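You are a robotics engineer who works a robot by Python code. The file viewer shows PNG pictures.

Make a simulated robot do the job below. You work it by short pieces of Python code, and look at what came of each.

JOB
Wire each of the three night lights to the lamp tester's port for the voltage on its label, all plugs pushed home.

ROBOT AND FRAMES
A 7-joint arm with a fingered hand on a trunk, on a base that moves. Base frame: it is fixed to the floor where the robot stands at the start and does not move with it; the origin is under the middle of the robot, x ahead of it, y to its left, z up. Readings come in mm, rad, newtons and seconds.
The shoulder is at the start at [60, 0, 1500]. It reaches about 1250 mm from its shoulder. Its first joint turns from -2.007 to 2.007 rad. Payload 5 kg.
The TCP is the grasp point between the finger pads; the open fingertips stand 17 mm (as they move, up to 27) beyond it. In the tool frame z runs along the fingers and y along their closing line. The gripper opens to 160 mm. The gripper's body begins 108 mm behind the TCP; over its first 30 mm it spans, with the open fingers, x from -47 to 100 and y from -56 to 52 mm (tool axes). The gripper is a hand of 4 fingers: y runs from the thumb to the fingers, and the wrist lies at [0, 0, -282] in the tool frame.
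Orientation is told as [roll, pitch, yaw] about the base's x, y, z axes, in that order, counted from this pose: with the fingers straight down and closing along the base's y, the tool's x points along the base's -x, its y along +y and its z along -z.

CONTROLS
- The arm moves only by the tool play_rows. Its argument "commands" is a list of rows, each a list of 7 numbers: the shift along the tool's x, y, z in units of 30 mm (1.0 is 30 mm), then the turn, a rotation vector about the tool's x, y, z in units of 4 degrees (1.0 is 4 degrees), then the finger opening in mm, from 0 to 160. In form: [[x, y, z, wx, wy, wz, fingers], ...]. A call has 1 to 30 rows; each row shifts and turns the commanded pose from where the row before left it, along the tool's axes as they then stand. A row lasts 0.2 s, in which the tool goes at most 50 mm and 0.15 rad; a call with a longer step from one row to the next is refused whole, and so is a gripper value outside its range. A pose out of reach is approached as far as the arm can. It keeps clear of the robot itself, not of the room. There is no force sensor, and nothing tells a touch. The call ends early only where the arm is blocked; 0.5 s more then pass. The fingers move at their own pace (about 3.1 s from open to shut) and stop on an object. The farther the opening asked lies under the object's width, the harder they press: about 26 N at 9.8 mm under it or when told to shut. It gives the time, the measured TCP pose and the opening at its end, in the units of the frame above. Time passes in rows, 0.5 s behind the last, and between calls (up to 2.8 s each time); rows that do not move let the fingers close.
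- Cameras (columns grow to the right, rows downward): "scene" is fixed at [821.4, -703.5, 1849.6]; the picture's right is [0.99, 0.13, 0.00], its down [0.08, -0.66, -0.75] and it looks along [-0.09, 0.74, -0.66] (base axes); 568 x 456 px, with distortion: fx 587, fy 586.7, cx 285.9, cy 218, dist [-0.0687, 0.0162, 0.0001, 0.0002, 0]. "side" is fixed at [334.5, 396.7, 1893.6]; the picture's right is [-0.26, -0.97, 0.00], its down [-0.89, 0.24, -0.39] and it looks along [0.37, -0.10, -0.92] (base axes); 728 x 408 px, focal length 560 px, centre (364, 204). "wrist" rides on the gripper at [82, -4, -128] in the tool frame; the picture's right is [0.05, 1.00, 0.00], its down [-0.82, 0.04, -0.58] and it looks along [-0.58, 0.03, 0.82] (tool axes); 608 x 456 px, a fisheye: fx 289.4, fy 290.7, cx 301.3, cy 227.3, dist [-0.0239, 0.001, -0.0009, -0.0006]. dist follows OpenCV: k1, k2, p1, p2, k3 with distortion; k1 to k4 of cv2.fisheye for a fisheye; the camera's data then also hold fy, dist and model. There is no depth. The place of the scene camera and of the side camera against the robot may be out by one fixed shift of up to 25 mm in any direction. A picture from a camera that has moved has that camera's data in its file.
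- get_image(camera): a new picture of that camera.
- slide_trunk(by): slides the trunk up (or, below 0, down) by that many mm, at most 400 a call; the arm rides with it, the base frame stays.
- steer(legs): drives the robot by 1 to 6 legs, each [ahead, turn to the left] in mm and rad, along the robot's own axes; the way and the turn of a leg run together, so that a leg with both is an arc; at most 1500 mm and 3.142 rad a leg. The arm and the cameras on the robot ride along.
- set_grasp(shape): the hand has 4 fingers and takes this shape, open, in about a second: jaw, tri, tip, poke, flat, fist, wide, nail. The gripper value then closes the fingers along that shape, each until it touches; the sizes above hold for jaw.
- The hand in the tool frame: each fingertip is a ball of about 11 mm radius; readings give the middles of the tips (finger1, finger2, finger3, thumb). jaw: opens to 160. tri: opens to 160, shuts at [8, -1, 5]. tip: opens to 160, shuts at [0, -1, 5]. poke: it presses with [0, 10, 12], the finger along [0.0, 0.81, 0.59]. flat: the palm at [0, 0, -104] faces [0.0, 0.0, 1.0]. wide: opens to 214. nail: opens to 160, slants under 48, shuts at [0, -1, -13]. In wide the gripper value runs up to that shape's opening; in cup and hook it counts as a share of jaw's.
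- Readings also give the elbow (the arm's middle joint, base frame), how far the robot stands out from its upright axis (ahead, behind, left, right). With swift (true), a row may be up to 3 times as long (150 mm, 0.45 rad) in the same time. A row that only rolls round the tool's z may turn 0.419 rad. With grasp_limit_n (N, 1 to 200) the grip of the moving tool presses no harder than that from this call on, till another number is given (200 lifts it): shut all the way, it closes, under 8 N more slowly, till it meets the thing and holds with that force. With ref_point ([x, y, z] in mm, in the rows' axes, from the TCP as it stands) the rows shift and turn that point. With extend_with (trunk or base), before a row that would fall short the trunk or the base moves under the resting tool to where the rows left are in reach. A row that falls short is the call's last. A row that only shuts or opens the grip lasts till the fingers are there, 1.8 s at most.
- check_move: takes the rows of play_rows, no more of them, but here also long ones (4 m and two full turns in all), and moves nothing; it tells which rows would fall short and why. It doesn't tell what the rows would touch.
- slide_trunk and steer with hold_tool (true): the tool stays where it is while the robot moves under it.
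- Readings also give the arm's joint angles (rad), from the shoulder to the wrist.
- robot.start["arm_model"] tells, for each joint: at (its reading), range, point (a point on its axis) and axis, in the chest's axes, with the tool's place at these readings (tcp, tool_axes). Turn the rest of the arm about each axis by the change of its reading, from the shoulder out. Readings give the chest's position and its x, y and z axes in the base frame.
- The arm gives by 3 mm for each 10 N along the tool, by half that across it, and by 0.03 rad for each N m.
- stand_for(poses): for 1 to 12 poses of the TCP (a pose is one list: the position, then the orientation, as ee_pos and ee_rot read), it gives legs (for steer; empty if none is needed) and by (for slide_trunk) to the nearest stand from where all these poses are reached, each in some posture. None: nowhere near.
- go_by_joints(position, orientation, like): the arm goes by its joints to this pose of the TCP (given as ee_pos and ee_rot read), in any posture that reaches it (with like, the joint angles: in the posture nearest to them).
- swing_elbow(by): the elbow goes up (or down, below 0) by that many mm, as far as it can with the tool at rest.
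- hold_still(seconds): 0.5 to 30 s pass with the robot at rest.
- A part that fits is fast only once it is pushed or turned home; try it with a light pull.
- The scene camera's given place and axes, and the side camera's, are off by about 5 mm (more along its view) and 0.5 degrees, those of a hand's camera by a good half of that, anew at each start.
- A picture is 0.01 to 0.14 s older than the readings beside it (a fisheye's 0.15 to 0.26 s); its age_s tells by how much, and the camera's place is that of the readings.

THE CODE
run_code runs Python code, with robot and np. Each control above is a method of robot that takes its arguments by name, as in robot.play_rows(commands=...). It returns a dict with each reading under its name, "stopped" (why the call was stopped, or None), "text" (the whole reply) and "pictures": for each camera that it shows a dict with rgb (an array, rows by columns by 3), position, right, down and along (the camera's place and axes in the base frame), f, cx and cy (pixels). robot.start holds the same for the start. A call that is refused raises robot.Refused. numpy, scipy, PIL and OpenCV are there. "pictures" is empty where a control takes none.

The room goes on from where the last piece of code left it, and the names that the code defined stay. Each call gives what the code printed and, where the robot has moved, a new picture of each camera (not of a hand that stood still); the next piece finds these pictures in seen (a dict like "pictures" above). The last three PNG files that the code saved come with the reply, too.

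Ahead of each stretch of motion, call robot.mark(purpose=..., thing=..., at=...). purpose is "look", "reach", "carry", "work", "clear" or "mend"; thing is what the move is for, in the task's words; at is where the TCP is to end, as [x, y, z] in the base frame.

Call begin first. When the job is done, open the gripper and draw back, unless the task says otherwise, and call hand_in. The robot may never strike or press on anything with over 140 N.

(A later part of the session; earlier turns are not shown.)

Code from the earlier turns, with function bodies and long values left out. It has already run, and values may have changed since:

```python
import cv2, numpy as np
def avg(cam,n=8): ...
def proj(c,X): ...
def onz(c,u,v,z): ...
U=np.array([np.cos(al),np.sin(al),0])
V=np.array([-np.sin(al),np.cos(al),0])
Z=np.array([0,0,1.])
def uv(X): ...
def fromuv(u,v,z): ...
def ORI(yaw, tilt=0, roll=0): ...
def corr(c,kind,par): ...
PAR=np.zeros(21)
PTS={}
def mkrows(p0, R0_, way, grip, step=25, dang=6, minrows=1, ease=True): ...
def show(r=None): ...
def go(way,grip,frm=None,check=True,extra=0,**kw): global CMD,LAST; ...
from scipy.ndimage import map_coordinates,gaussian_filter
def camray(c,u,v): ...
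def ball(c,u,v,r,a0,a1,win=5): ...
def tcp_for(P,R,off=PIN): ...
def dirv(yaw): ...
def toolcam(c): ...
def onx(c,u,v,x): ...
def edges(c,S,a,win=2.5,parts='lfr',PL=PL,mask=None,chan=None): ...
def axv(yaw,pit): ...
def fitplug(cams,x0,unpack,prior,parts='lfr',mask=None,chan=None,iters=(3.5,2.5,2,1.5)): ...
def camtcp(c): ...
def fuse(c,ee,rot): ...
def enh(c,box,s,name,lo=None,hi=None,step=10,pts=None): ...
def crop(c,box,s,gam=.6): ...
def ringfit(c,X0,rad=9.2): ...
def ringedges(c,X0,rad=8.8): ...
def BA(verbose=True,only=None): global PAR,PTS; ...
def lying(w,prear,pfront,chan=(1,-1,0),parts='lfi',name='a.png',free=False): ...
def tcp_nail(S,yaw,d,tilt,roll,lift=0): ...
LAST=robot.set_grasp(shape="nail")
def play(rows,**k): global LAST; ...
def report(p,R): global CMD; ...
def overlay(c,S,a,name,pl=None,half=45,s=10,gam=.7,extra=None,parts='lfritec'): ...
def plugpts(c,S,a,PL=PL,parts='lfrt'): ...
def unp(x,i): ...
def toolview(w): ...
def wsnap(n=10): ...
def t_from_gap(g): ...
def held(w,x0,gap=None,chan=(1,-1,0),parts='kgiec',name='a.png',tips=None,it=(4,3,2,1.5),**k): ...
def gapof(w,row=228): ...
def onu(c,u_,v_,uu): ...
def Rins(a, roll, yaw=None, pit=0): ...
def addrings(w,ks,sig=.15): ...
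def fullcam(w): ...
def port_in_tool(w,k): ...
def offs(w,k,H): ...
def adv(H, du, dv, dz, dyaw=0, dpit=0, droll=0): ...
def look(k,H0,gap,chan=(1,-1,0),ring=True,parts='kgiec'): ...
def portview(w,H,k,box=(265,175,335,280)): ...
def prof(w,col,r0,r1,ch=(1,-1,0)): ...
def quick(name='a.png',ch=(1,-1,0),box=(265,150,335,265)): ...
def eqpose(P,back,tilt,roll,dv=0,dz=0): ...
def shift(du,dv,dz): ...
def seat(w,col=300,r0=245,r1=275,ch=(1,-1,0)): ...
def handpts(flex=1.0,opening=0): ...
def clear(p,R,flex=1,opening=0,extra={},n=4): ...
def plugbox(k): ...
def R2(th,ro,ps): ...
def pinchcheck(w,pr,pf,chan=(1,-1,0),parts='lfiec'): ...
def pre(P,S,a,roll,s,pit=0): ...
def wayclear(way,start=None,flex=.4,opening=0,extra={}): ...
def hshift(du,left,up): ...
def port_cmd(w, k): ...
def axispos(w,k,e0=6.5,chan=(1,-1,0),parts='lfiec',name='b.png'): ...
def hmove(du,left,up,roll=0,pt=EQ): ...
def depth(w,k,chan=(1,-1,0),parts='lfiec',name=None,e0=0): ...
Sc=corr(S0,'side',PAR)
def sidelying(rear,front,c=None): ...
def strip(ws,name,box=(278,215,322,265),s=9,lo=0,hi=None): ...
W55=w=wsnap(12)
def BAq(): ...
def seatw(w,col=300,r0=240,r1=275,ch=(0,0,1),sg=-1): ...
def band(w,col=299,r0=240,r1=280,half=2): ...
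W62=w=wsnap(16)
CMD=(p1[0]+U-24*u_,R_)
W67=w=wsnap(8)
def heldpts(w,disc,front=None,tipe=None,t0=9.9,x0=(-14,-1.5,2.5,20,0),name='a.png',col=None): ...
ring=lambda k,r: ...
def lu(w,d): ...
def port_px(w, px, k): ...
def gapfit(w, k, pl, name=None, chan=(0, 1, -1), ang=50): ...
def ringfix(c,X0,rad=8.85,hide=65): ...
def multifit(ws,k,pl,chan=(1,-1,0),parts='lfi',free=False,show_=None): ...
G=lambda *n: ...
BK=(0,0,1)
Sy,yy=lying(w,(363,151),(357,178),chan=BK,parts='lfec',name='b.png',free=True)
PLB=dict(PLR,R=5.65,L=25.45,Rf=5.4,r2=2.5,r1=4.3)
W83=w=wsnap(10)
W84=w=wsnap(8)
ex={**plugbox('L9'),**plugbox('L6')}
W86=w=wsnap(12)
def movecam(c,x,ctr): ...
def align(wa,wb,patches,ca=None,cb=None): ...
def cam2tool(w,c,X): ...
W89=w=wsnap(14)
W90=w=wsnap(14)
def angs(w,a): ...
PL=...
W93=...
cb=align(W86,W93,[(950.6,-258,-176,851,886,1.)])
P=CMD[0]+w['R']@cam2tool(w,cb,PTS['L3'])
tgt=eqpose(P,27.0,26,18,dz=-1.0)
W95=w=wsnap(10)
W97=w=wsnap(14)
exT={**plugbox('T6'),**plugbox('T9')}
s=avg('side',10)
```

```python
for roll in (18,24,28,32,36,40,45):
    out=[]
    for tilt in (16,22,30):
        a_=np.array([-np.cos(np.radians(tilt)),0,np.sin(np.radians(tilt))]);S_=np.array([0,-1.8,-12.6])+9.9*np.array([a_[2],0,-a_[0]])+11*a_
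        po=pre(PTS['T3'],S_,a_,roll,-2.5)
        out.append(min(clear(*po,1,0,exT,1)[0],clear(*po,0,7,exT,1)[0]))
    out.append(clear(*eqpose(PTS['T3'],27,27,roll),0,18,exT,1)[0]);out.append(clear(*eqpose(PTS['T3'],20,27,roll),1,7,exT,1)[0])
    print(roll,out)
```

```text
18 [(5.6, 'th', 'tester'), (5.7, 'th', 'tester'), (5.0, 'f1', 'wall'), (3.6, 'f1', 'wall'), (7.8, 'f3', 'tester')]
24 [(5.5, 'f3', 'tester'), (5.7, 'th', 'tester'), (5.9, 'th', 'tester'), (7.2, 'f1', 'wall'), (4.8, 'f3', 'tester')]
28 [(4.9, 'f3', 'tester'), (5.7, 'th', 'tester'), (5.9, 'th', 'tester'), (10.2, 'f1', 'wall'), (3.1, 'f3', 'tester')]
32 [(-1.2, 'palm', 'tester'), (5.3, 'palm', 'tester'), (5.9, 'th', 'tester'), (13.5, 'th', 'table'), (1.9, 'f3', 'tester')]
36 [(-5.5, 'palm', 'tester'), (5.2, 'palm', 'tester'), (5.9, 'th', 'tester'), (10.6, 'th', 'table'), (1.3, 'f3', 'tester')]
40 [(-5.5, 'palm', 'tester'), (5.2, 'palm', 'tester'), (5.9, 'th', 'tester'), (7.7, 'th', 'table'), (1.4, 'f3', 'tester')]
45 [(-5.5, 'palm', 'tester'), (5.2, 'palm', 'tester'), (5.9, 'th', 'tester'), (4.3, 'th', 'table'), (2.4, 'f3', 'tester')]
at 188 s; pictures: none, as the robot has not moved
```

```python
hov=tcp_nail(Sy,yy,22,26,7,34)
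p1=hshift(-1,-1,24)
p2=(p1[0]-U*45+Z*28,p1[1])
way=[p2,(fromuv(790,-40,905),ORI(32,26,13)),(fromuv(705,240,890),ORI(72,26,9)),(hov[0]+Z*16-dirv(yy)*14,hov[1]),hov]
ex={**plugbox('L9'),**plugbox('L6')}
print(wayclear([p1]+way,flex=0,opening=20,extra=ex))
rows=mkrows(*CMD,[p1]+way,21,step=36,dang=7.5);print(len(rows),robot.check_move(commands=rows)['text'])
robot.mark(purpose='clear',thing="black cable's plug in the 3 V night light",at=[round(float(x),1) for x in p1[0]])
play([[0,0,0,0,0,0,21]])
go([p1],21,step=12,check=False)
W98=w=wsnap(12);enh(w,(255,150,345,270),7,'a.png',lo=5,hi=130);gapfit(w,'L3',PLB)
```

```text
[(5.0, 'f3', 'L9top'), (11.0, 'th', 'L3'), (47.8, 'f3', 'L9top'), (88.3, 'th', 'table'), (52.2, 'th', 'table'), (36.2, 'th', 'table')]
23 every row is in reach
fingertips at the last pose, as now bent (base frame): [[501.0, 452.0, 833.0], [591.0, 461.0, 850.0], [514.0, 505.0, 858.0], [620.0, 457.0, 848.0]]
3 rows; err [-1.1  1.7 -1.3] [-0.16  0.17 -0.27]
t 190.5 stop None pos [956.6, -46.4, 851.9] uv [ 932.6 -217.9  851.9] rot [ 19.71 -24.47   1.6 ] w 20.6 tips [[29.4, 125.5, -15.4], [0.3, 20.7, -12.0], [-29.5, 125.0, -14.5], [0.0, -22.4, -13.6]] q [1.799, 1.211, 0.585, 1.588, -0.051, 0.284, -2.251] elbow [550.0, -194.3, 1440.6] chest z 1299.0
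L3 tan 0.62 band mm [3.05 3.2  3.15 3.2  3.4  3.2  3.05 2.95 2.95 3.3  3.2 ] centre mean 3.16 outer 11.84
at 191 s; pictures: scene, wrist, side, a.png
```

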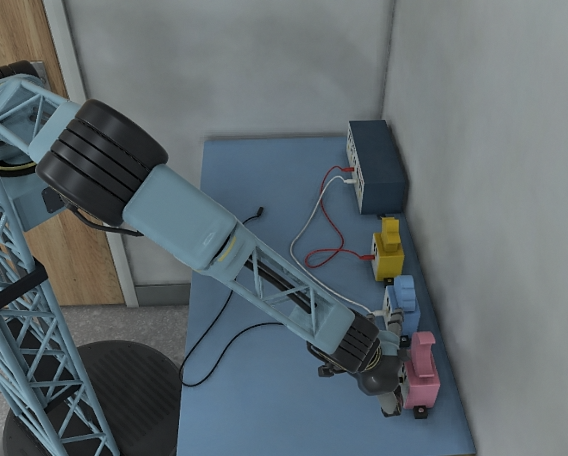

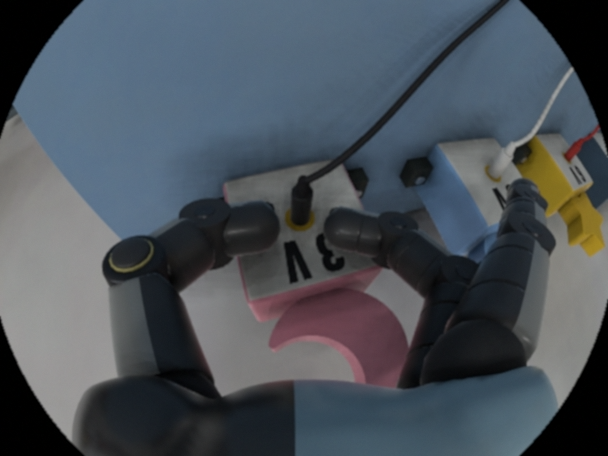

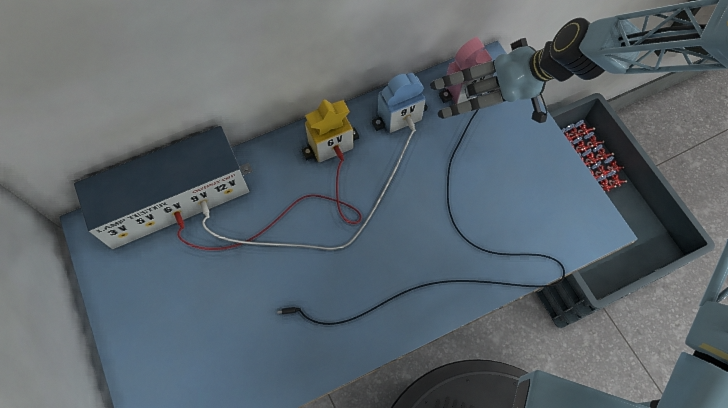

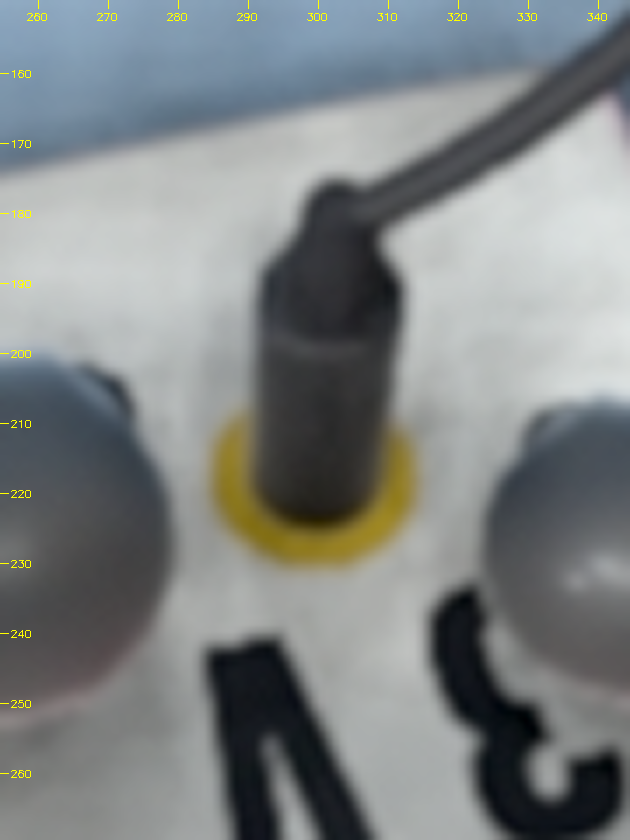

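```python
robot.mark(purpose='reach',thing="black cable's other plug",at=[round(float(x),1) for x in tcp_nail(Sy,yy,22,26,7.5)[0]])
go(way,21,step=36,dang=7.5,check=False)
W99=w=wsnap(12);enh(w,(255,125,345,235),7,'b.png')
```

```text
22 rows; err [-0.7  0.7 -0.4] [-0.03  0.18 -0.49]
t 195.9 stop None pos [602.7, 464.5, 836.6] uv [676.5 348.4 836.6] rot [  7.96 -25.73  78.95] w 20.6 tips [[29.4, 125.5, -15.4], [0.3, 20.7, -12.0], [-29.5, 125.0, -14.5], [0.0, -22.4, -13.6]] q [1.019, 1.073, 0.517, 2.218, -0.131, -0.134, -2.639] elbow [660.3, 140.7, 1505.7] chest z 1299.7
at 196 s; pictures: scene, wrist, side, b.png
```

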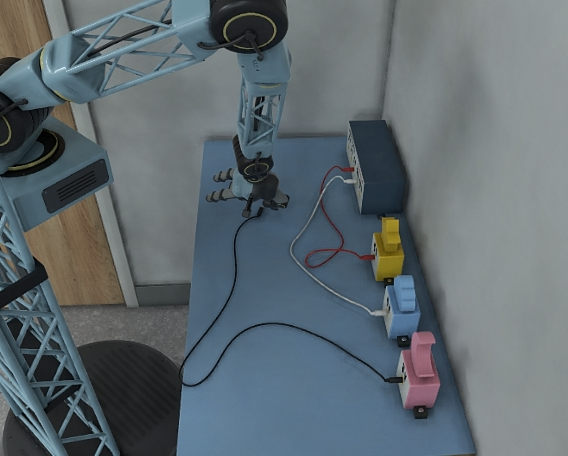

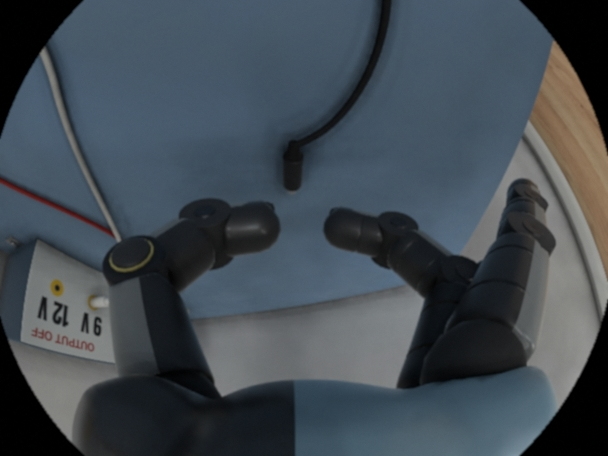

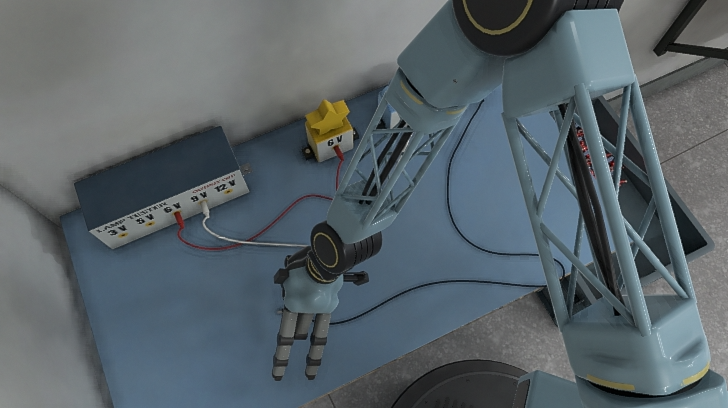

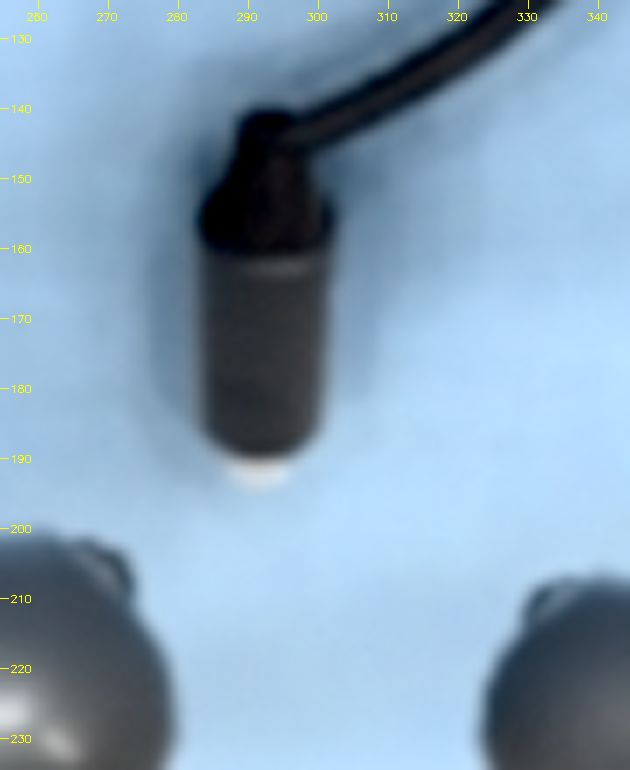

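```python
Sx,yx=lying(w,(292.7,155),(291.8,184),chan=BK,parts='lfec',name=None)
t=tcp_nail(Sx,yx,22,26,7.5);print(t[0]-w['tcp'],CMD[0]-w['tcp'])
assert np.linalg.norm((t[0]-w['tcp'])[:2])<6
tg=t[0]+0.7*(CMD[0]-w['tcp'])*[1,1,0]+Z*(-1.6)
go([(tg+Z*12,t[1]),(tg,t[1])],20,step=8,check=False)
W100=w=wsnap(10)
print('rear',prof(w,301,180,196,BK),'front',prof(w,299,232,248,BK))
strip([W67,W83,W100],'b.png',box=(262,175,340,250),s=5)
```

```text
shoulder [606.85 480.65  82.43   5.67  26.15] sd [0.09 0.15 0.3  0.04 0.2 ] rms 0.72 uv [683.5 363.5 803.9]
[  0.41941209  -0.35368916 -33.44472989] [ 0.6377018  -1.23587946  0.41176091]
6 rows; err [1.6 0.9 0.8] [-0.11 -0.37  0.1 ]
t 197.5 stop None pos [605.2, 464.7, 802.3] uv [679.  348.2 802.3] rot [  7.91 -25.73  79.07] w 21.5 tips [[29.4, 125.5, -15.4], [0.3, 20.7, -12.0], [-29.5, 125.0, -14.5], [0.2, -21.8, -14.0]] q [0.997, 1.141, 0.48, 2.176, -0.208, -0.166, -2.588] elbow [673.0, 150.8, 1472.9] chest z 1299.8
rear 189.61 front 239.31
at 198 s; pictures: scene, wrist, side, b.png
```

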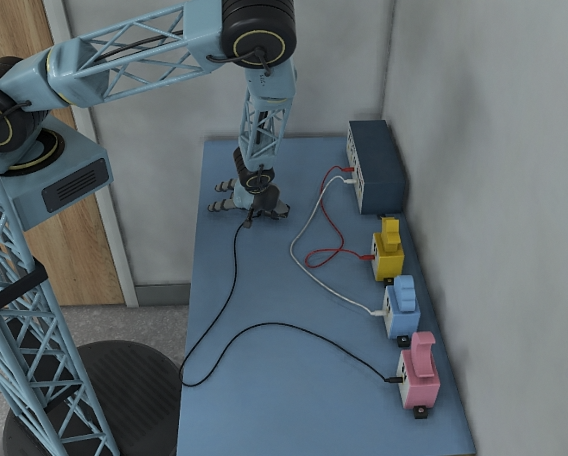

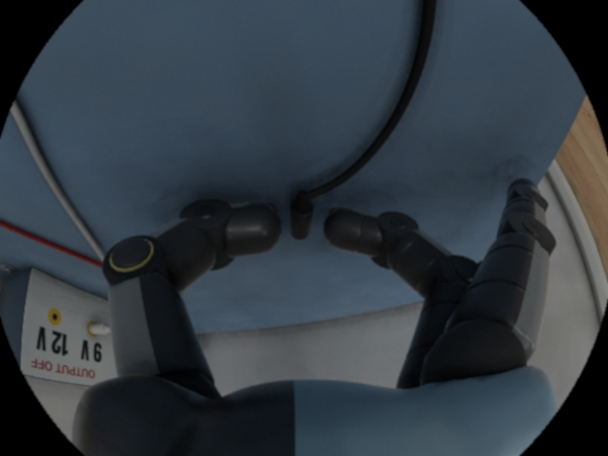

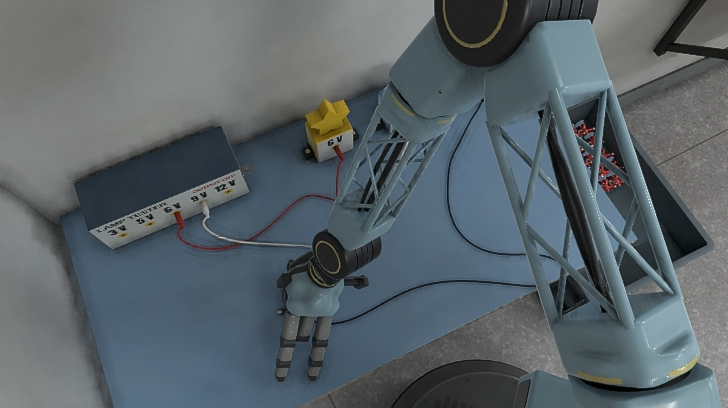

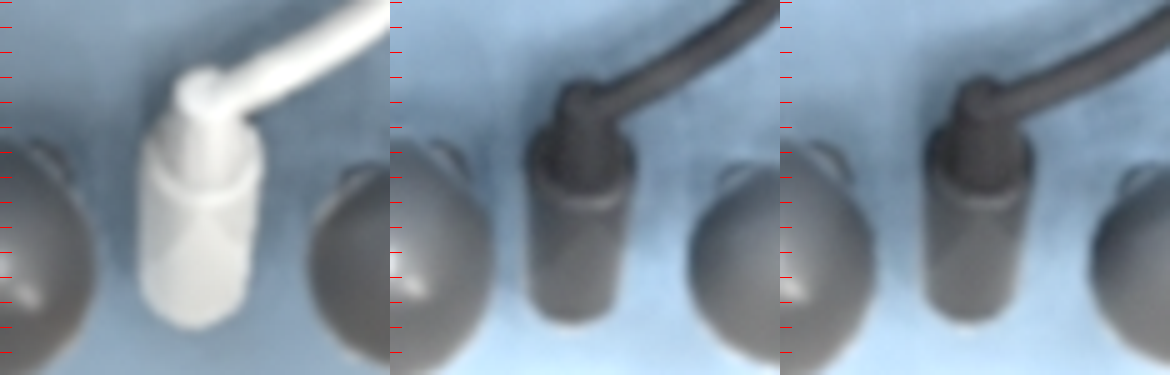

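```python
go([(CMD[0]+dirv(yx)*0.5-Z*0.4,CMD[1])],0,minrows=3,check=False,grasp_limit_n=5)
W101=w=wsnap(8)
strip([W84,W100,W101],'b.png',box=(262,175,340,250),s=5)
if 2.5<LAST['gripper_width']<7:
    robot.mark(purpose='carry',thing="black cable's other plug to the tester's 3 V port",at=[round(float(x),1) for x in PTS['T3']-U*25])
    go([(CMD[0]+Z*40,CMD[1])],0,step=8,ease=False,check=False)
    W102=w=wsnap(12);enh(w,(265,170,335,260),9,'a.png',lo=5,hi=110)
```

```text
3 rows; err [0.6 1.3 1.6] [-0.24  0.45  0.24]
t 199.7 stop None pos [604.3, 465.6, 802.7] uv [678.2 349.2 802.7] rot [  8.77 -25.44  78.84] w 5.3 tips [[29.9, 112.0, -4.3], [-0.2, 11.6, -11.9], [-29.7, 102.8, -0.2], [0.1, -17.0, -14.6]] q [0.998, 1.143, 0.483, 2.171, -0.208, -0.15, -2.585] elbow [676.1, 151.0, 1471.4] chest z 1299.7
5 rows; err [ 0.6  1.6 -0. ] [-0.02  0.09  0.21]
t 201.2 stop None pos [604.3, 465.9, 841.1] uv [678.3 349.5 841.1] rot [  8.42 -25.73  78.95] w 3.9 tips [[30.4, 108.4, -2.5], [0.4, 10.5, -11.5], [-30.8, 110.3, -4.4], [0.1, -17.4, -13.8]] q [1.011, 1.066, 0.51, 2.215, -0.206, -0.127, -2.553] elbow [659.5, 146.3, 1511.8] chest z 1299.6
at 201 s; pictures: scene, wrist, side, b.png, a.png
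```

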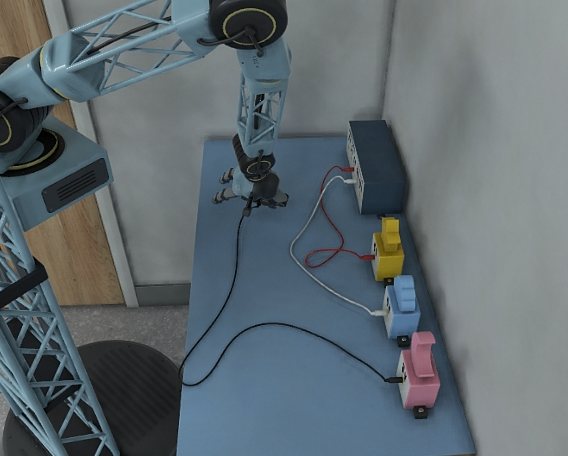

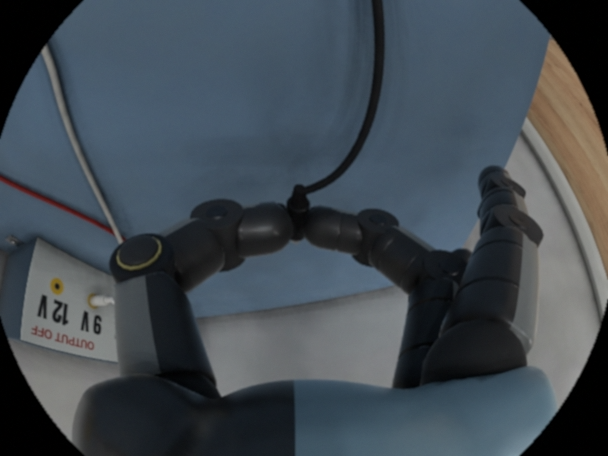

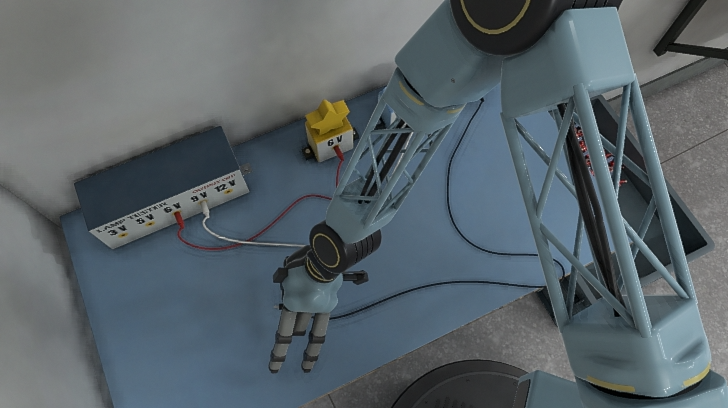

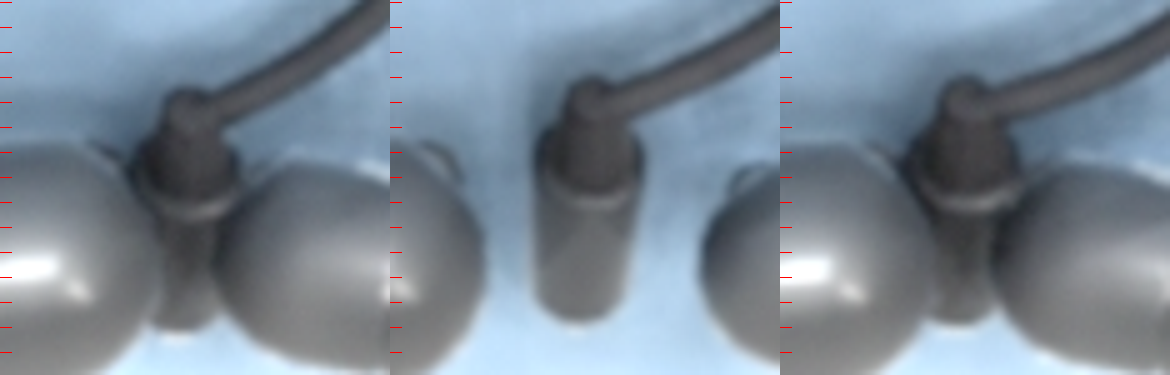

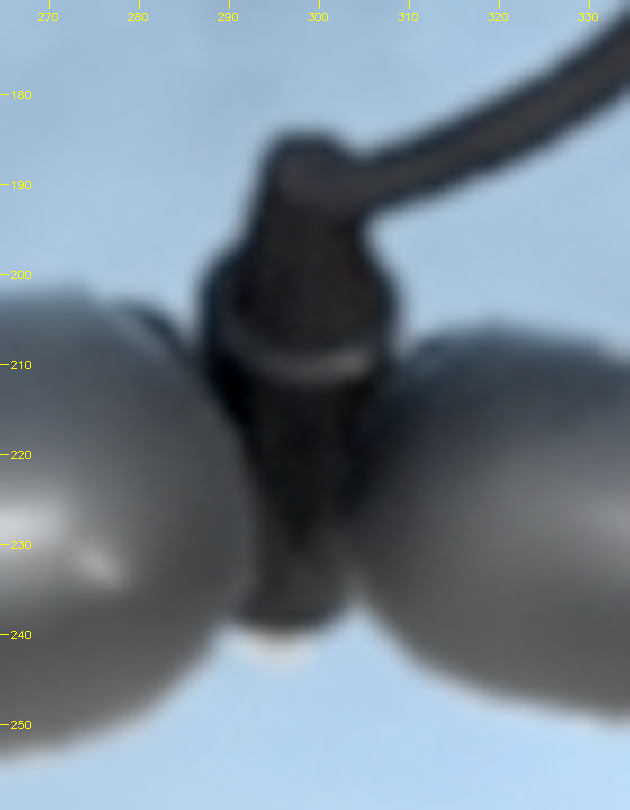

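```python
H102=heldpts(w,(298.4,188.2),239.7,243.7,col=(9,295.3),name='a.png')
x,S,a=H102;a=np.array([a[0],0.0,a[2]]);a/=np.linalg.norm(a)
tgt=pre(PTS['T3'],S,a,24,22)
way=[(fromuv(745,455,872),ORI(56,24,14)),(fromuv(830,560,868),ORI(22,22,21)),(tgt[0]-U*20+Z*6,tgt[1]),tgt]
print(wayclear(way,flex=1,extra=exT),wayclear(way,flex=.3,extra=exT),clear(*pre(PTS['T3'],S,a,24,-3),1,0,exT))
rows=mkrows(*CMD,way,0,step=26,dang=6);print(len(rows),robot.check_move(commands=rows)['text'])
rows=mkrows(*CMD,way+[eqpose(PTS['T3'],12,27,24)],0,step=60,dang=12);print(len(rows),robot.check_move(commands=rows)['text'])
# where the wall really is
print([uv(onz(Sc,*p_,798)) for p_ in[(62,218),(80,283),(100,356)]])
```

```text
held [-13.91  -2.44   2.76  19.29  -0.08] res [-0.  -0.   0.1 -0.6  0.6  0.  -0. ] d 18.2 tip [-22.6  -2.5   5.8]
[(27.7, 'f1', 'table'), (62.0, 'f3', 'wall'), (31.3, 'f1', 'wall'), (24.5, 'f3', 'tester')] [(41.4, 'th', 'table'), (47.9, 'f3', 'wall'), (17.1, 'f1', 'wall'), (17.1, 'f1', 'wall')] [(8.0, 'f3', 'tester'), (12.3, 'th', 'tester'), (13.5, 'f2', 'tester'), (15.9, 'palm', 'tester')]
17 every row is in reach
fingertips at the last pose, as now bent (base frame): [[737.0, 839.0, 879.0], [780.0, 748.0, 855.0], [794.0, 842.0, 899.0], [784.0, 722.0, 847.0]]
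9 every row is in reach
fingertips at the last pose, as now bent (base frame): [[777.0, 850.0, 866.0], [817.0, 757.0, 845.0], [831.0, 849.0, 892.0], [820.0, 731.0, 836.0]]
[array([1062.8,  699.5,  798. ]), array([910.1, 700.9, 798. ]), array([754.8, 702.7, 798. ])]
at 201 s; pictures: scene, wrist, side, a.png
```

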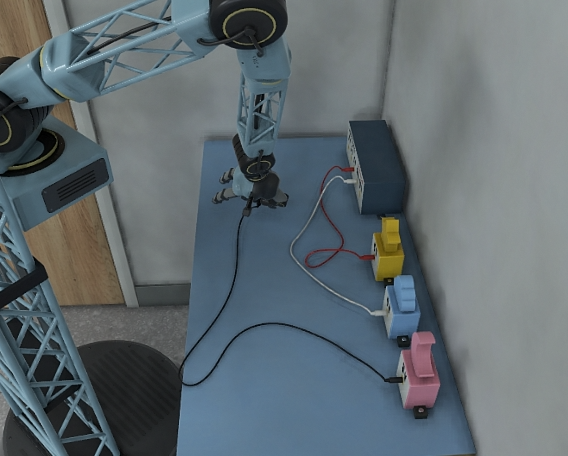

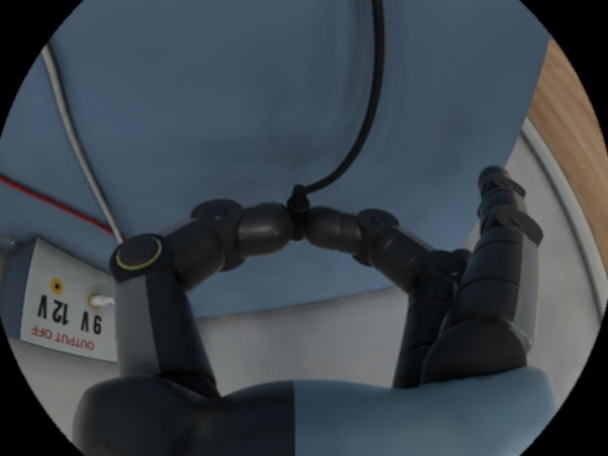

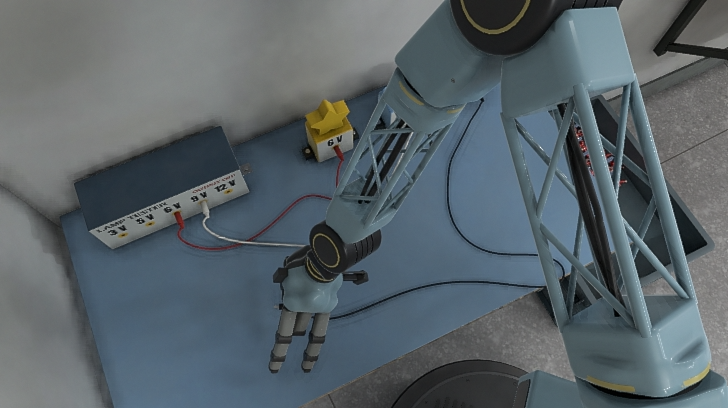

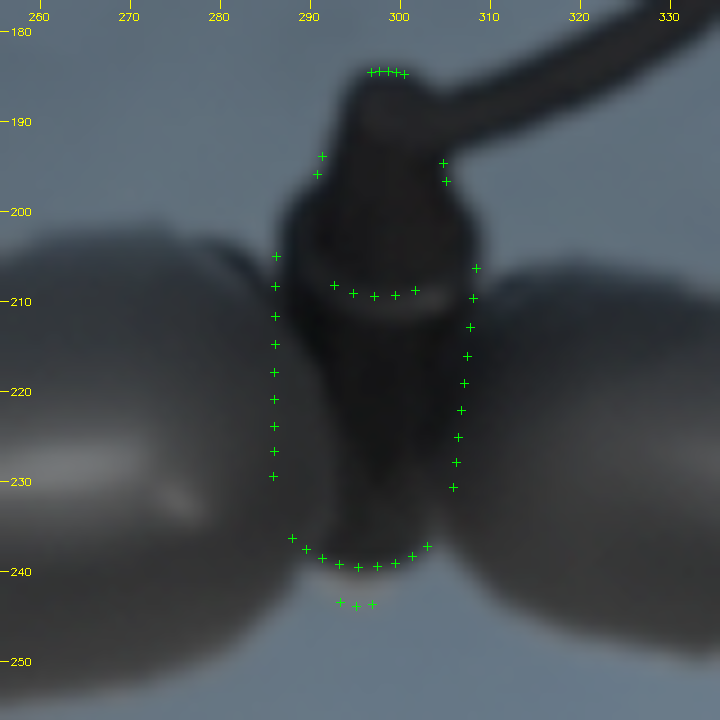

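```python
sc=avg('scene',8);sd=avg('side',8)
enh(sc,(360,0,430,140),6,'a.png');enh(sd,(0,160,100,250),8,'b.png')
def darkline(c,pts,axis):
    I=gaussian_filter(c['flt'].mean(2),1.0);out=[]
    for (x,y) in pts:
        if axis==0: s=I[y,x-7:x+8];j=np.abs(np.gradient(s)).argmax();out.append((x-7+s.argmin(),y))
        else: s=I[y-7:y+8,x];out.append((x,y-7+s.argmin()))
    return out
pa=darkline(sc,[(394,10),(392,30),(390,50),(389,70),(387,90),(386,108)],0);pb=darkline(sd,[(4,186),(15,192),(25,198),(35,203),(45,208),(54,213)],1)
print(pa,pb)
Cs=corr(sc,'scene',PAR);Cd=corr(sd,'side',PAR)
def res(x):
    r=[]
    for c,ps in((Cs,pa),(Cd,pb)):
        L=proj(c,np.array([fromuv(x[0],x[1],z) for z in np.linspace(600,1500,400)]))
        r+=[np.linalg.norm(L-np.array(p),axis=1).min() for p in ps]
    return np.array(r)
from scipy.optimize import minimize
s=minimize(lambda x:(res(x)**2).sum(),[1075,722],method='Nelder-Mead');print(s.x,res(s.x).round(1))
```

```text
[(np.int64(393), 10), (np.int64(390), 30), (np.int64(389), 50), (np.int64(386), 70), (np.int64(383), 90), (np.int64(381), 108)] [(4, np.int64(187)), (15, np.int64(195)), (25, np.int64(201)), (35, np.int64(210)), (45, np.int64(215)), (54, np.int64(220))]
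[1068.00442517  721.60757128] [0.3 0.8 0.7 0.  0.6 0.4 0.4 0.6 0.5 1.1 0.7 1.9]
at 201 s; pictures: a.png, b.png
```

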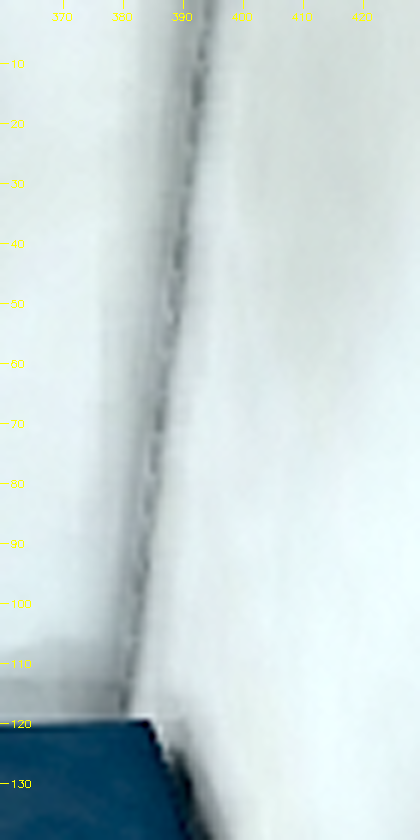

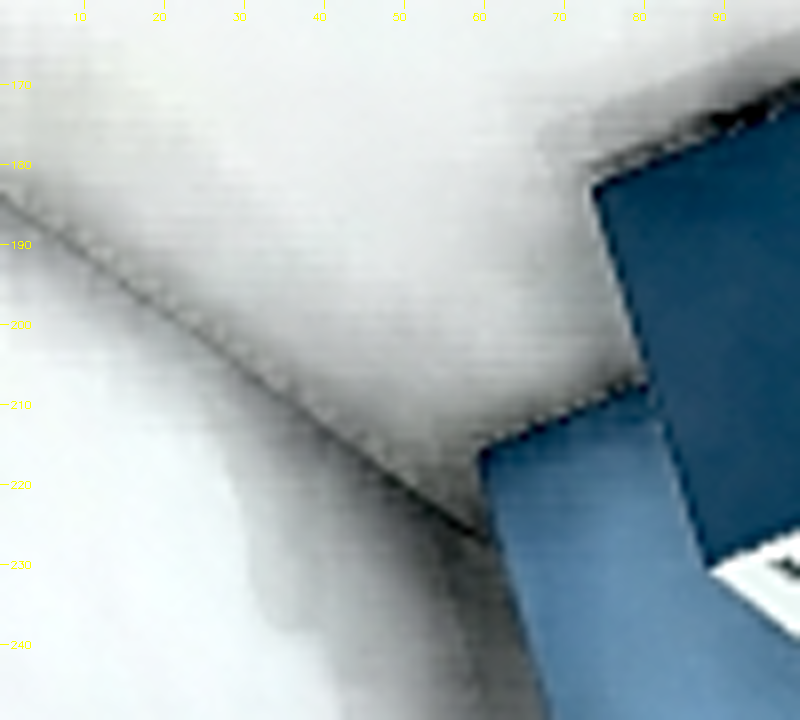

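```python
tgt=pre(PTS['T3'],S,a,25,22)
way=way[:2]+[(tgt[0]-U*20+Z*6,tgt[1]),tgt]
robot.mark(purpose='carry',thing="black cable's other plug to the tester's 3 V port",at=[round(float(x),1) for x in tgt[0]])
go(way,0,step=26,dang=6,check=False,extra=1,grasp_limit_n=12)
W103=w=wsnap(12);enh(w,(260,170,340,295),7,'b.png',lo=5,hi=130)
addrings(w,['T3']);BAq()
H103=held(w,H102[0],5,BK,'kgec',name='a.png')
offs(w,'T3',H103)
```

```text
18 rows; err [ 0.9  1.8 -1.7] [-0.05 -0.05 -0.14]
t 205.2 stop None pos [784.8, 743.5, 840.0] uv [905.8 590.1 840. ] rot [ 26.24 -17.48   1.83] w 2.1 tips [[29.9, 97.2, 3.7], [0.4, 10.5, -11.5], [-29.9, 95.7, 3.0], [-0.3, -15.8, -13.7]] q [0.473, 1.15, 0.346, 1.602, 0.689, -0.112, -1.806] elbow [608.2, 383.3, 1466.2] chest z 1300.8
T3 [291.63 258.83] [-0.17 -1.75  8.79]
held [-13.45  -2.38   1.88  17.08  -1.35] sd [0.1  0.23 0.1  0.3  0.49] rms 0.5 d 17.1 t 9.9 tip [-22.2  -2.6   4.6] n 22
port - tip (u,v,z): [20.51 -1.71 -0.05]  plug yaw err -2.4 pitch 1.5
at 205 s; pictures: scene, wrist, side, b.png, a.png
```

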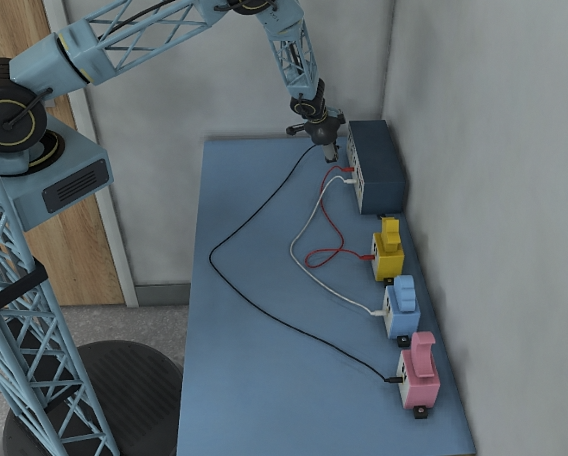

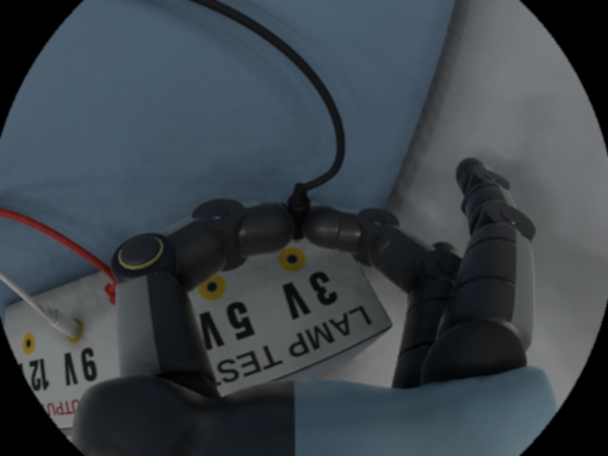

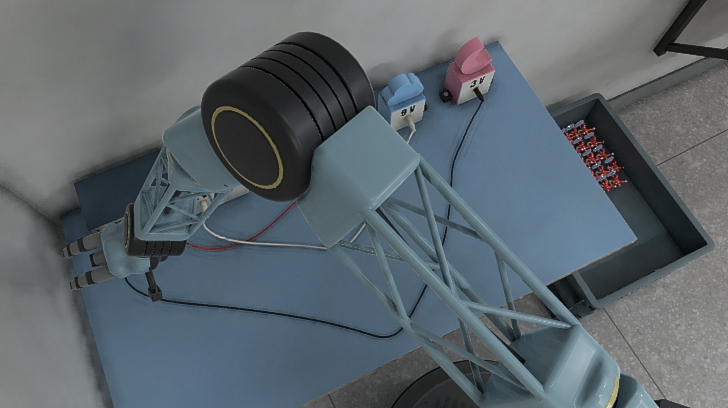

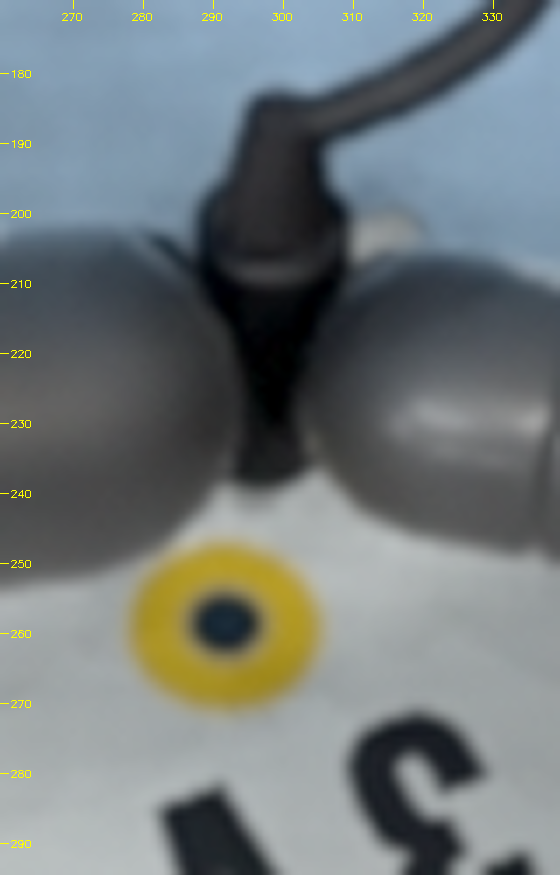

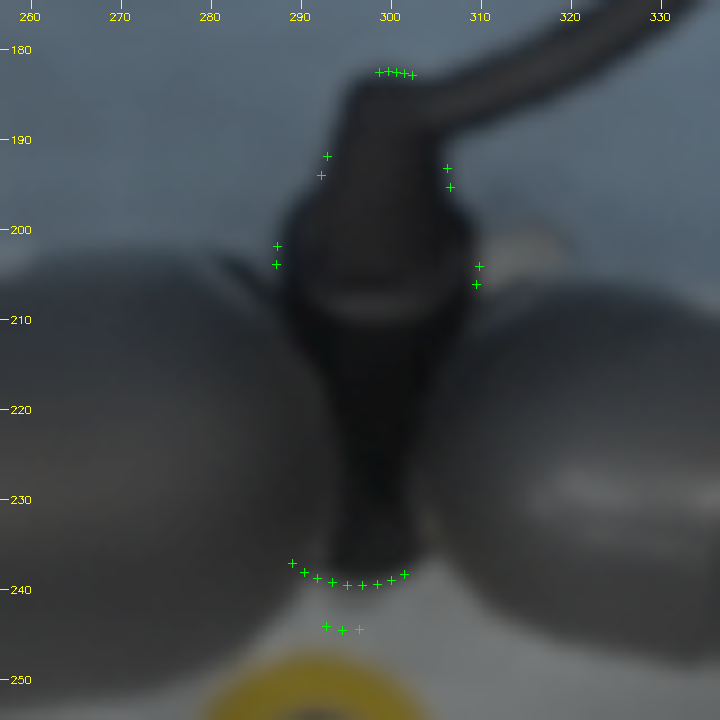

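```python
addrings(w,['T5']);BAq()
H103=heldpts(w,(299.4,186.6),239.0,242.9,col=(9,296.0),name=None)
d=offs(w,'T3',H103);lu(w,d);angs(w,H103[2])
go([adv(H103,d@U-4.2,d@V,d[2]+.2)],0,step=6,extra=1,grasp_limit_n=15,check=False)
W104=w=wsnap(14);enh(w,(265,175,335,275),9,'b.png',lo=5,hi=130)
PT=[(949.9,505,622,852,905,1.2)]
cb=align(W103,W104,PT)
print(prof(w,300,176,190,BK),prof(W103,300,176,190,BK))
lu(w,w['R']@(cam2tool(w,cb,PTS['T3'])-(H103[1]+H103[2]*PL['l'])))
strip([W55,W89,W104],'a.png',box=(278,220,322,270))
```

```text
T5 [211.71 286.75] [-0.16 -1.83  8.81]
held [-13.07  -1.98   2.34  18.9   -0.12] res [-0.  -0.   0.2 -0.9  0.9  0.  -0. ] d 17.2 tip [-21.8  -2.    5.3]
port - tip (u,v,z): [20.86 -2.56  0.31]  plug yaw err -0.5 pitch 0.4
du 20.86 left -2.2 up 1.36
plug points left -0.3 up 0.5
4 rows; err [ 0.3  2.2 -0.5] [-0.05 -0.05 -0.14]
t 206.3 stop None pos [801.0, 744.4, 841.7] uv [921.9 588.  841.7] rot [ 26.24 -17.48   1.83] w 2.1 tips [[30.6, 95.5, 4.5], [0.4, 10.5, -11.5], [-30.3, 93.7, 3.7], [-0.3, -15.8, -13.7]] q [0.463, 1.154, 0.316, 1.567, 0.693, -0.072, -1.803] elbow [609.1, 384.8, 1466.6] chest z 1300.9
align [-0.03  0.57  0.67  0.03  0.25  0.04] sd [0.14 0.06 0.1  0.06 0.19 0.11] rms 0.66
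182.31 182.52
du 6.11 left -0.45 up -0.29
at 206 s; pictures: scene, wrist, side, b.png, a.png
```

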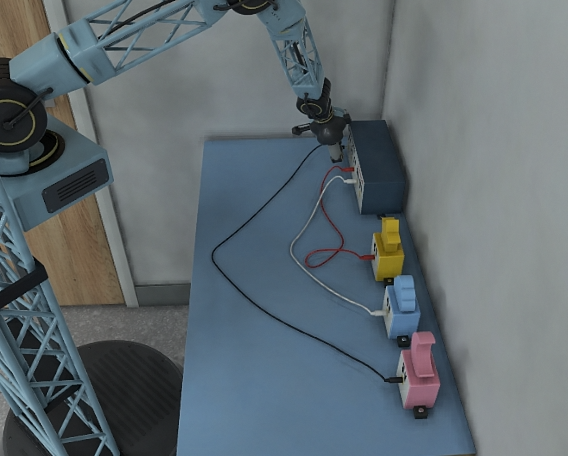

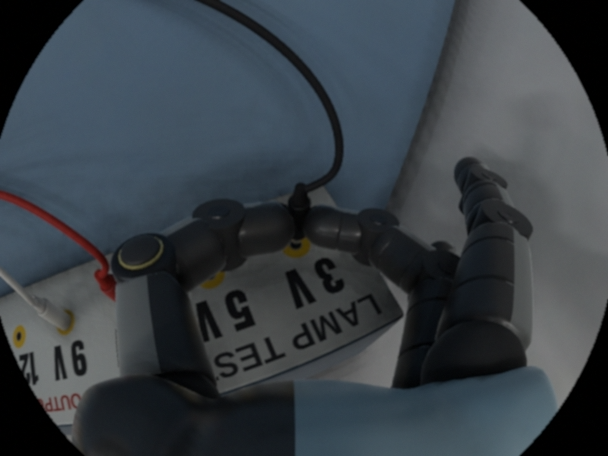

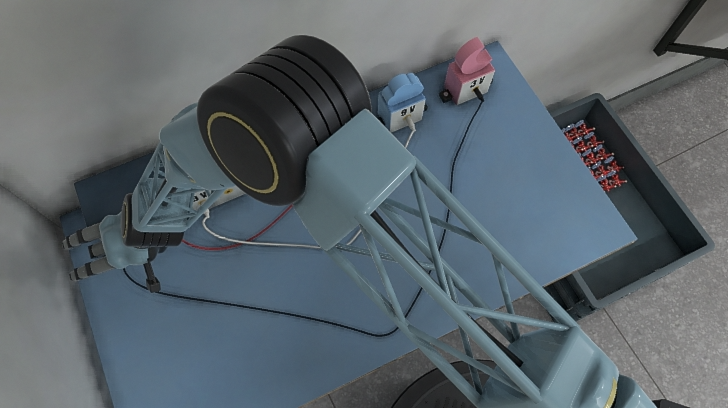

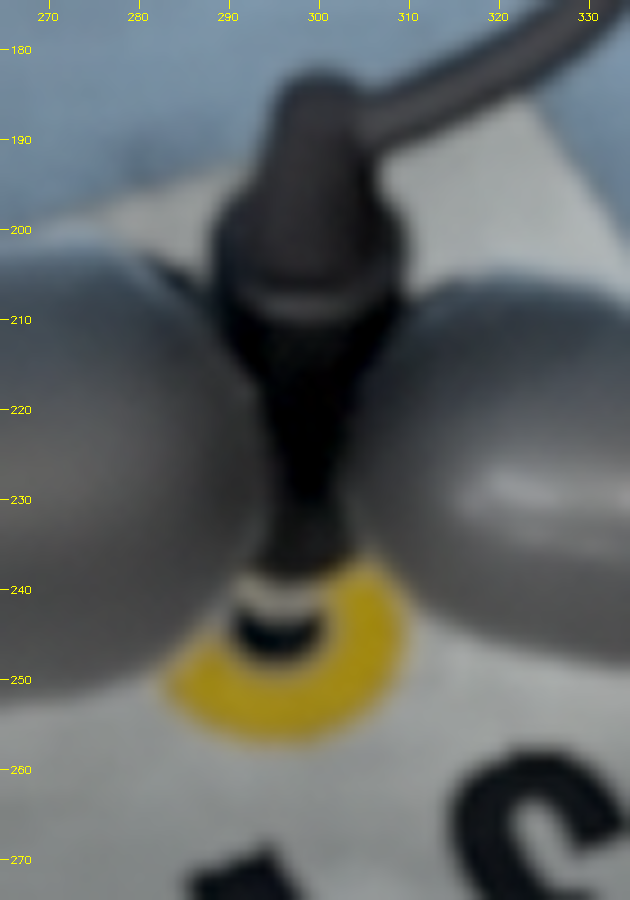

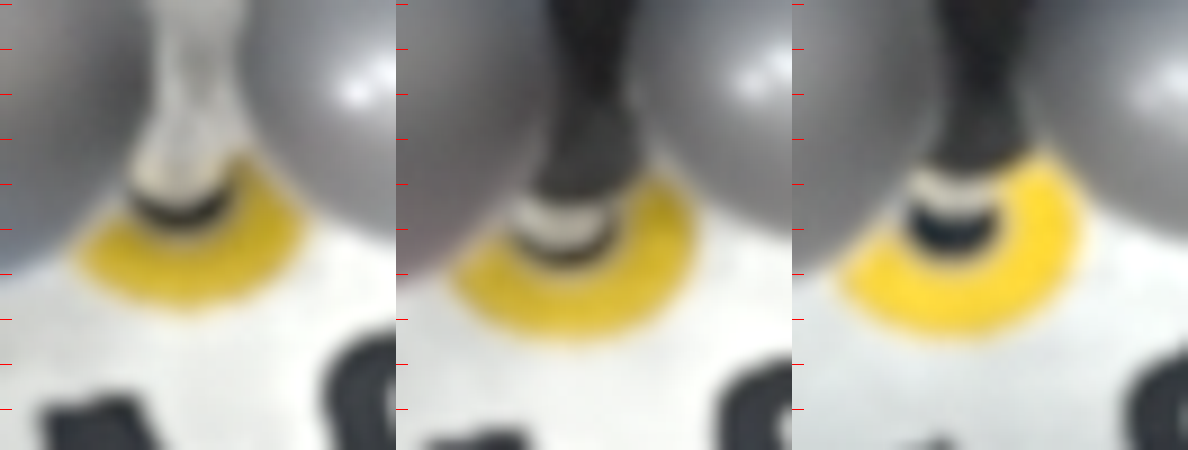

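```python
robot.mark(purpose='work',thing="black cable's other plug into the tester's 3 V port",at=[round(float(x),1) for x in hshift(13,0,0)[0]])
go([hshift(3.0,-0.4,0)],0,step=1.6,ease=False,check=False)
W105=w=wsnap(12);cb=align(W103,W105,PT)
du,dl,dup=lu(w,w['R']@(cam2tool(w,cb,PTS['T3'])-(H103[1]+H103[2]*PL['l'])))
dup+=0.4;dl-=0.1
if abs(dl)<.8 and abs(dup)<.8:
    go([hshift(1.8,dl,dup),hshift(du+7.3,dl,dup)],0,step=1.6,ease=False,check=False)
    W106=w=wsnap(14);enh(w,(265,165,335,265),8,'b.png',lo=5,hi=130)
    print(prof(w,300,166,190,BK))
    strip([W90,W105,W106],'a.png',box=(278,220,322,270))
else: strip([W89,W104,W105],'a.png',box=(278,220,322,270))
```

```text
2 rows; err [ 0.3  2.7 -0.5] [-0.05 -0.05 -0.31]
t 207.0 stop None pos [804.0, 745.0, 841.5] uv [925.  588.1 841.5] rot [ 26.24 -17.48   1.66] w 2.1 tips [[30.6, 95.5, 4.5], [0.4, 10.5, -11.5], [-30.3, 93.7, 3.7], [-0.3, -15.8, -13.7]] q [0.459, 1.154, 0.307, 1.559, 0.695, -0.063, -1.801] elbow [608.4, 387.1, 1463.4] chest z 1300.8
align [-0.76 -0.07  1.24  0.03  0.42  0.09] sd [0.14 0.05 0.09 0.06 0.2  0.11] rms 0.77
du 2.63 left -0.09 up -1.34
at 207 s; pictures: scene, wrist, side, a.png
```

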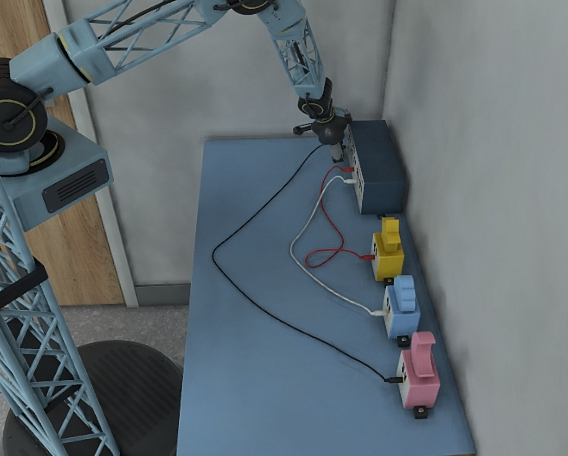

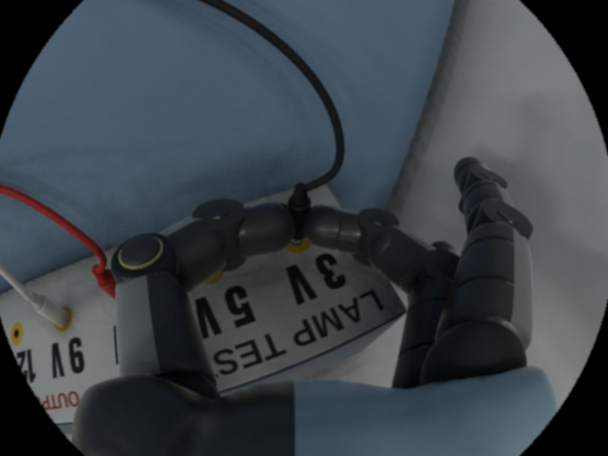

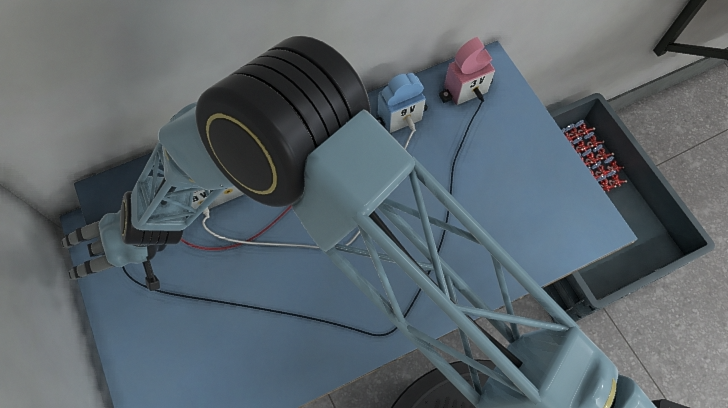

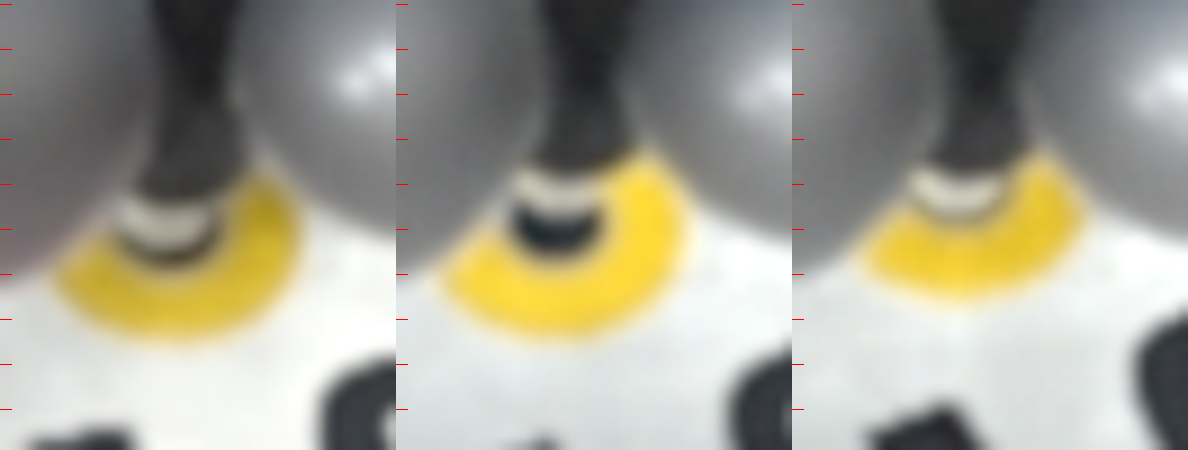

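```python
go([hshift(0.8,-0.1,-1.3),hshift(2.2,-0.1,-1.3),hshift(10,-0.1,-1.1)],0,step=1.5,ease=False,check=False)
W106=w=wsnap(14);enh(w,(265,165,335,265),8,'b.png',lo=5,hi=130)
print(prof(w,300,166,190,BK))
strip([W90,W105,W106],'a.png',box=(278,220,322,270))
```

```text
8 rows; err [ 0.5  3.5 -2.4] [-0.05 -0.05 -0.31]
t 208.8 stop None pos [814.0, 748.0, 838.6] uv [935.4 589.2 838.6] rot [ 26.24 -17.48   1.66] w 0.0 tips [[29.5, 93.9, 5.5], [-0.6, 5.2, -12.5], [-30.3, 93.7, 3.7], [-0.4, -12.2, -15.1]] q [0.45, 1.164, 0.29, 1.529, 0.695, -0.04, -1.796] elbow [608.2, 392.8, 1458.1] chest z 1300.9
181.11
at 209 s; pictures: scene, wrist, side, b.png, a.png
```

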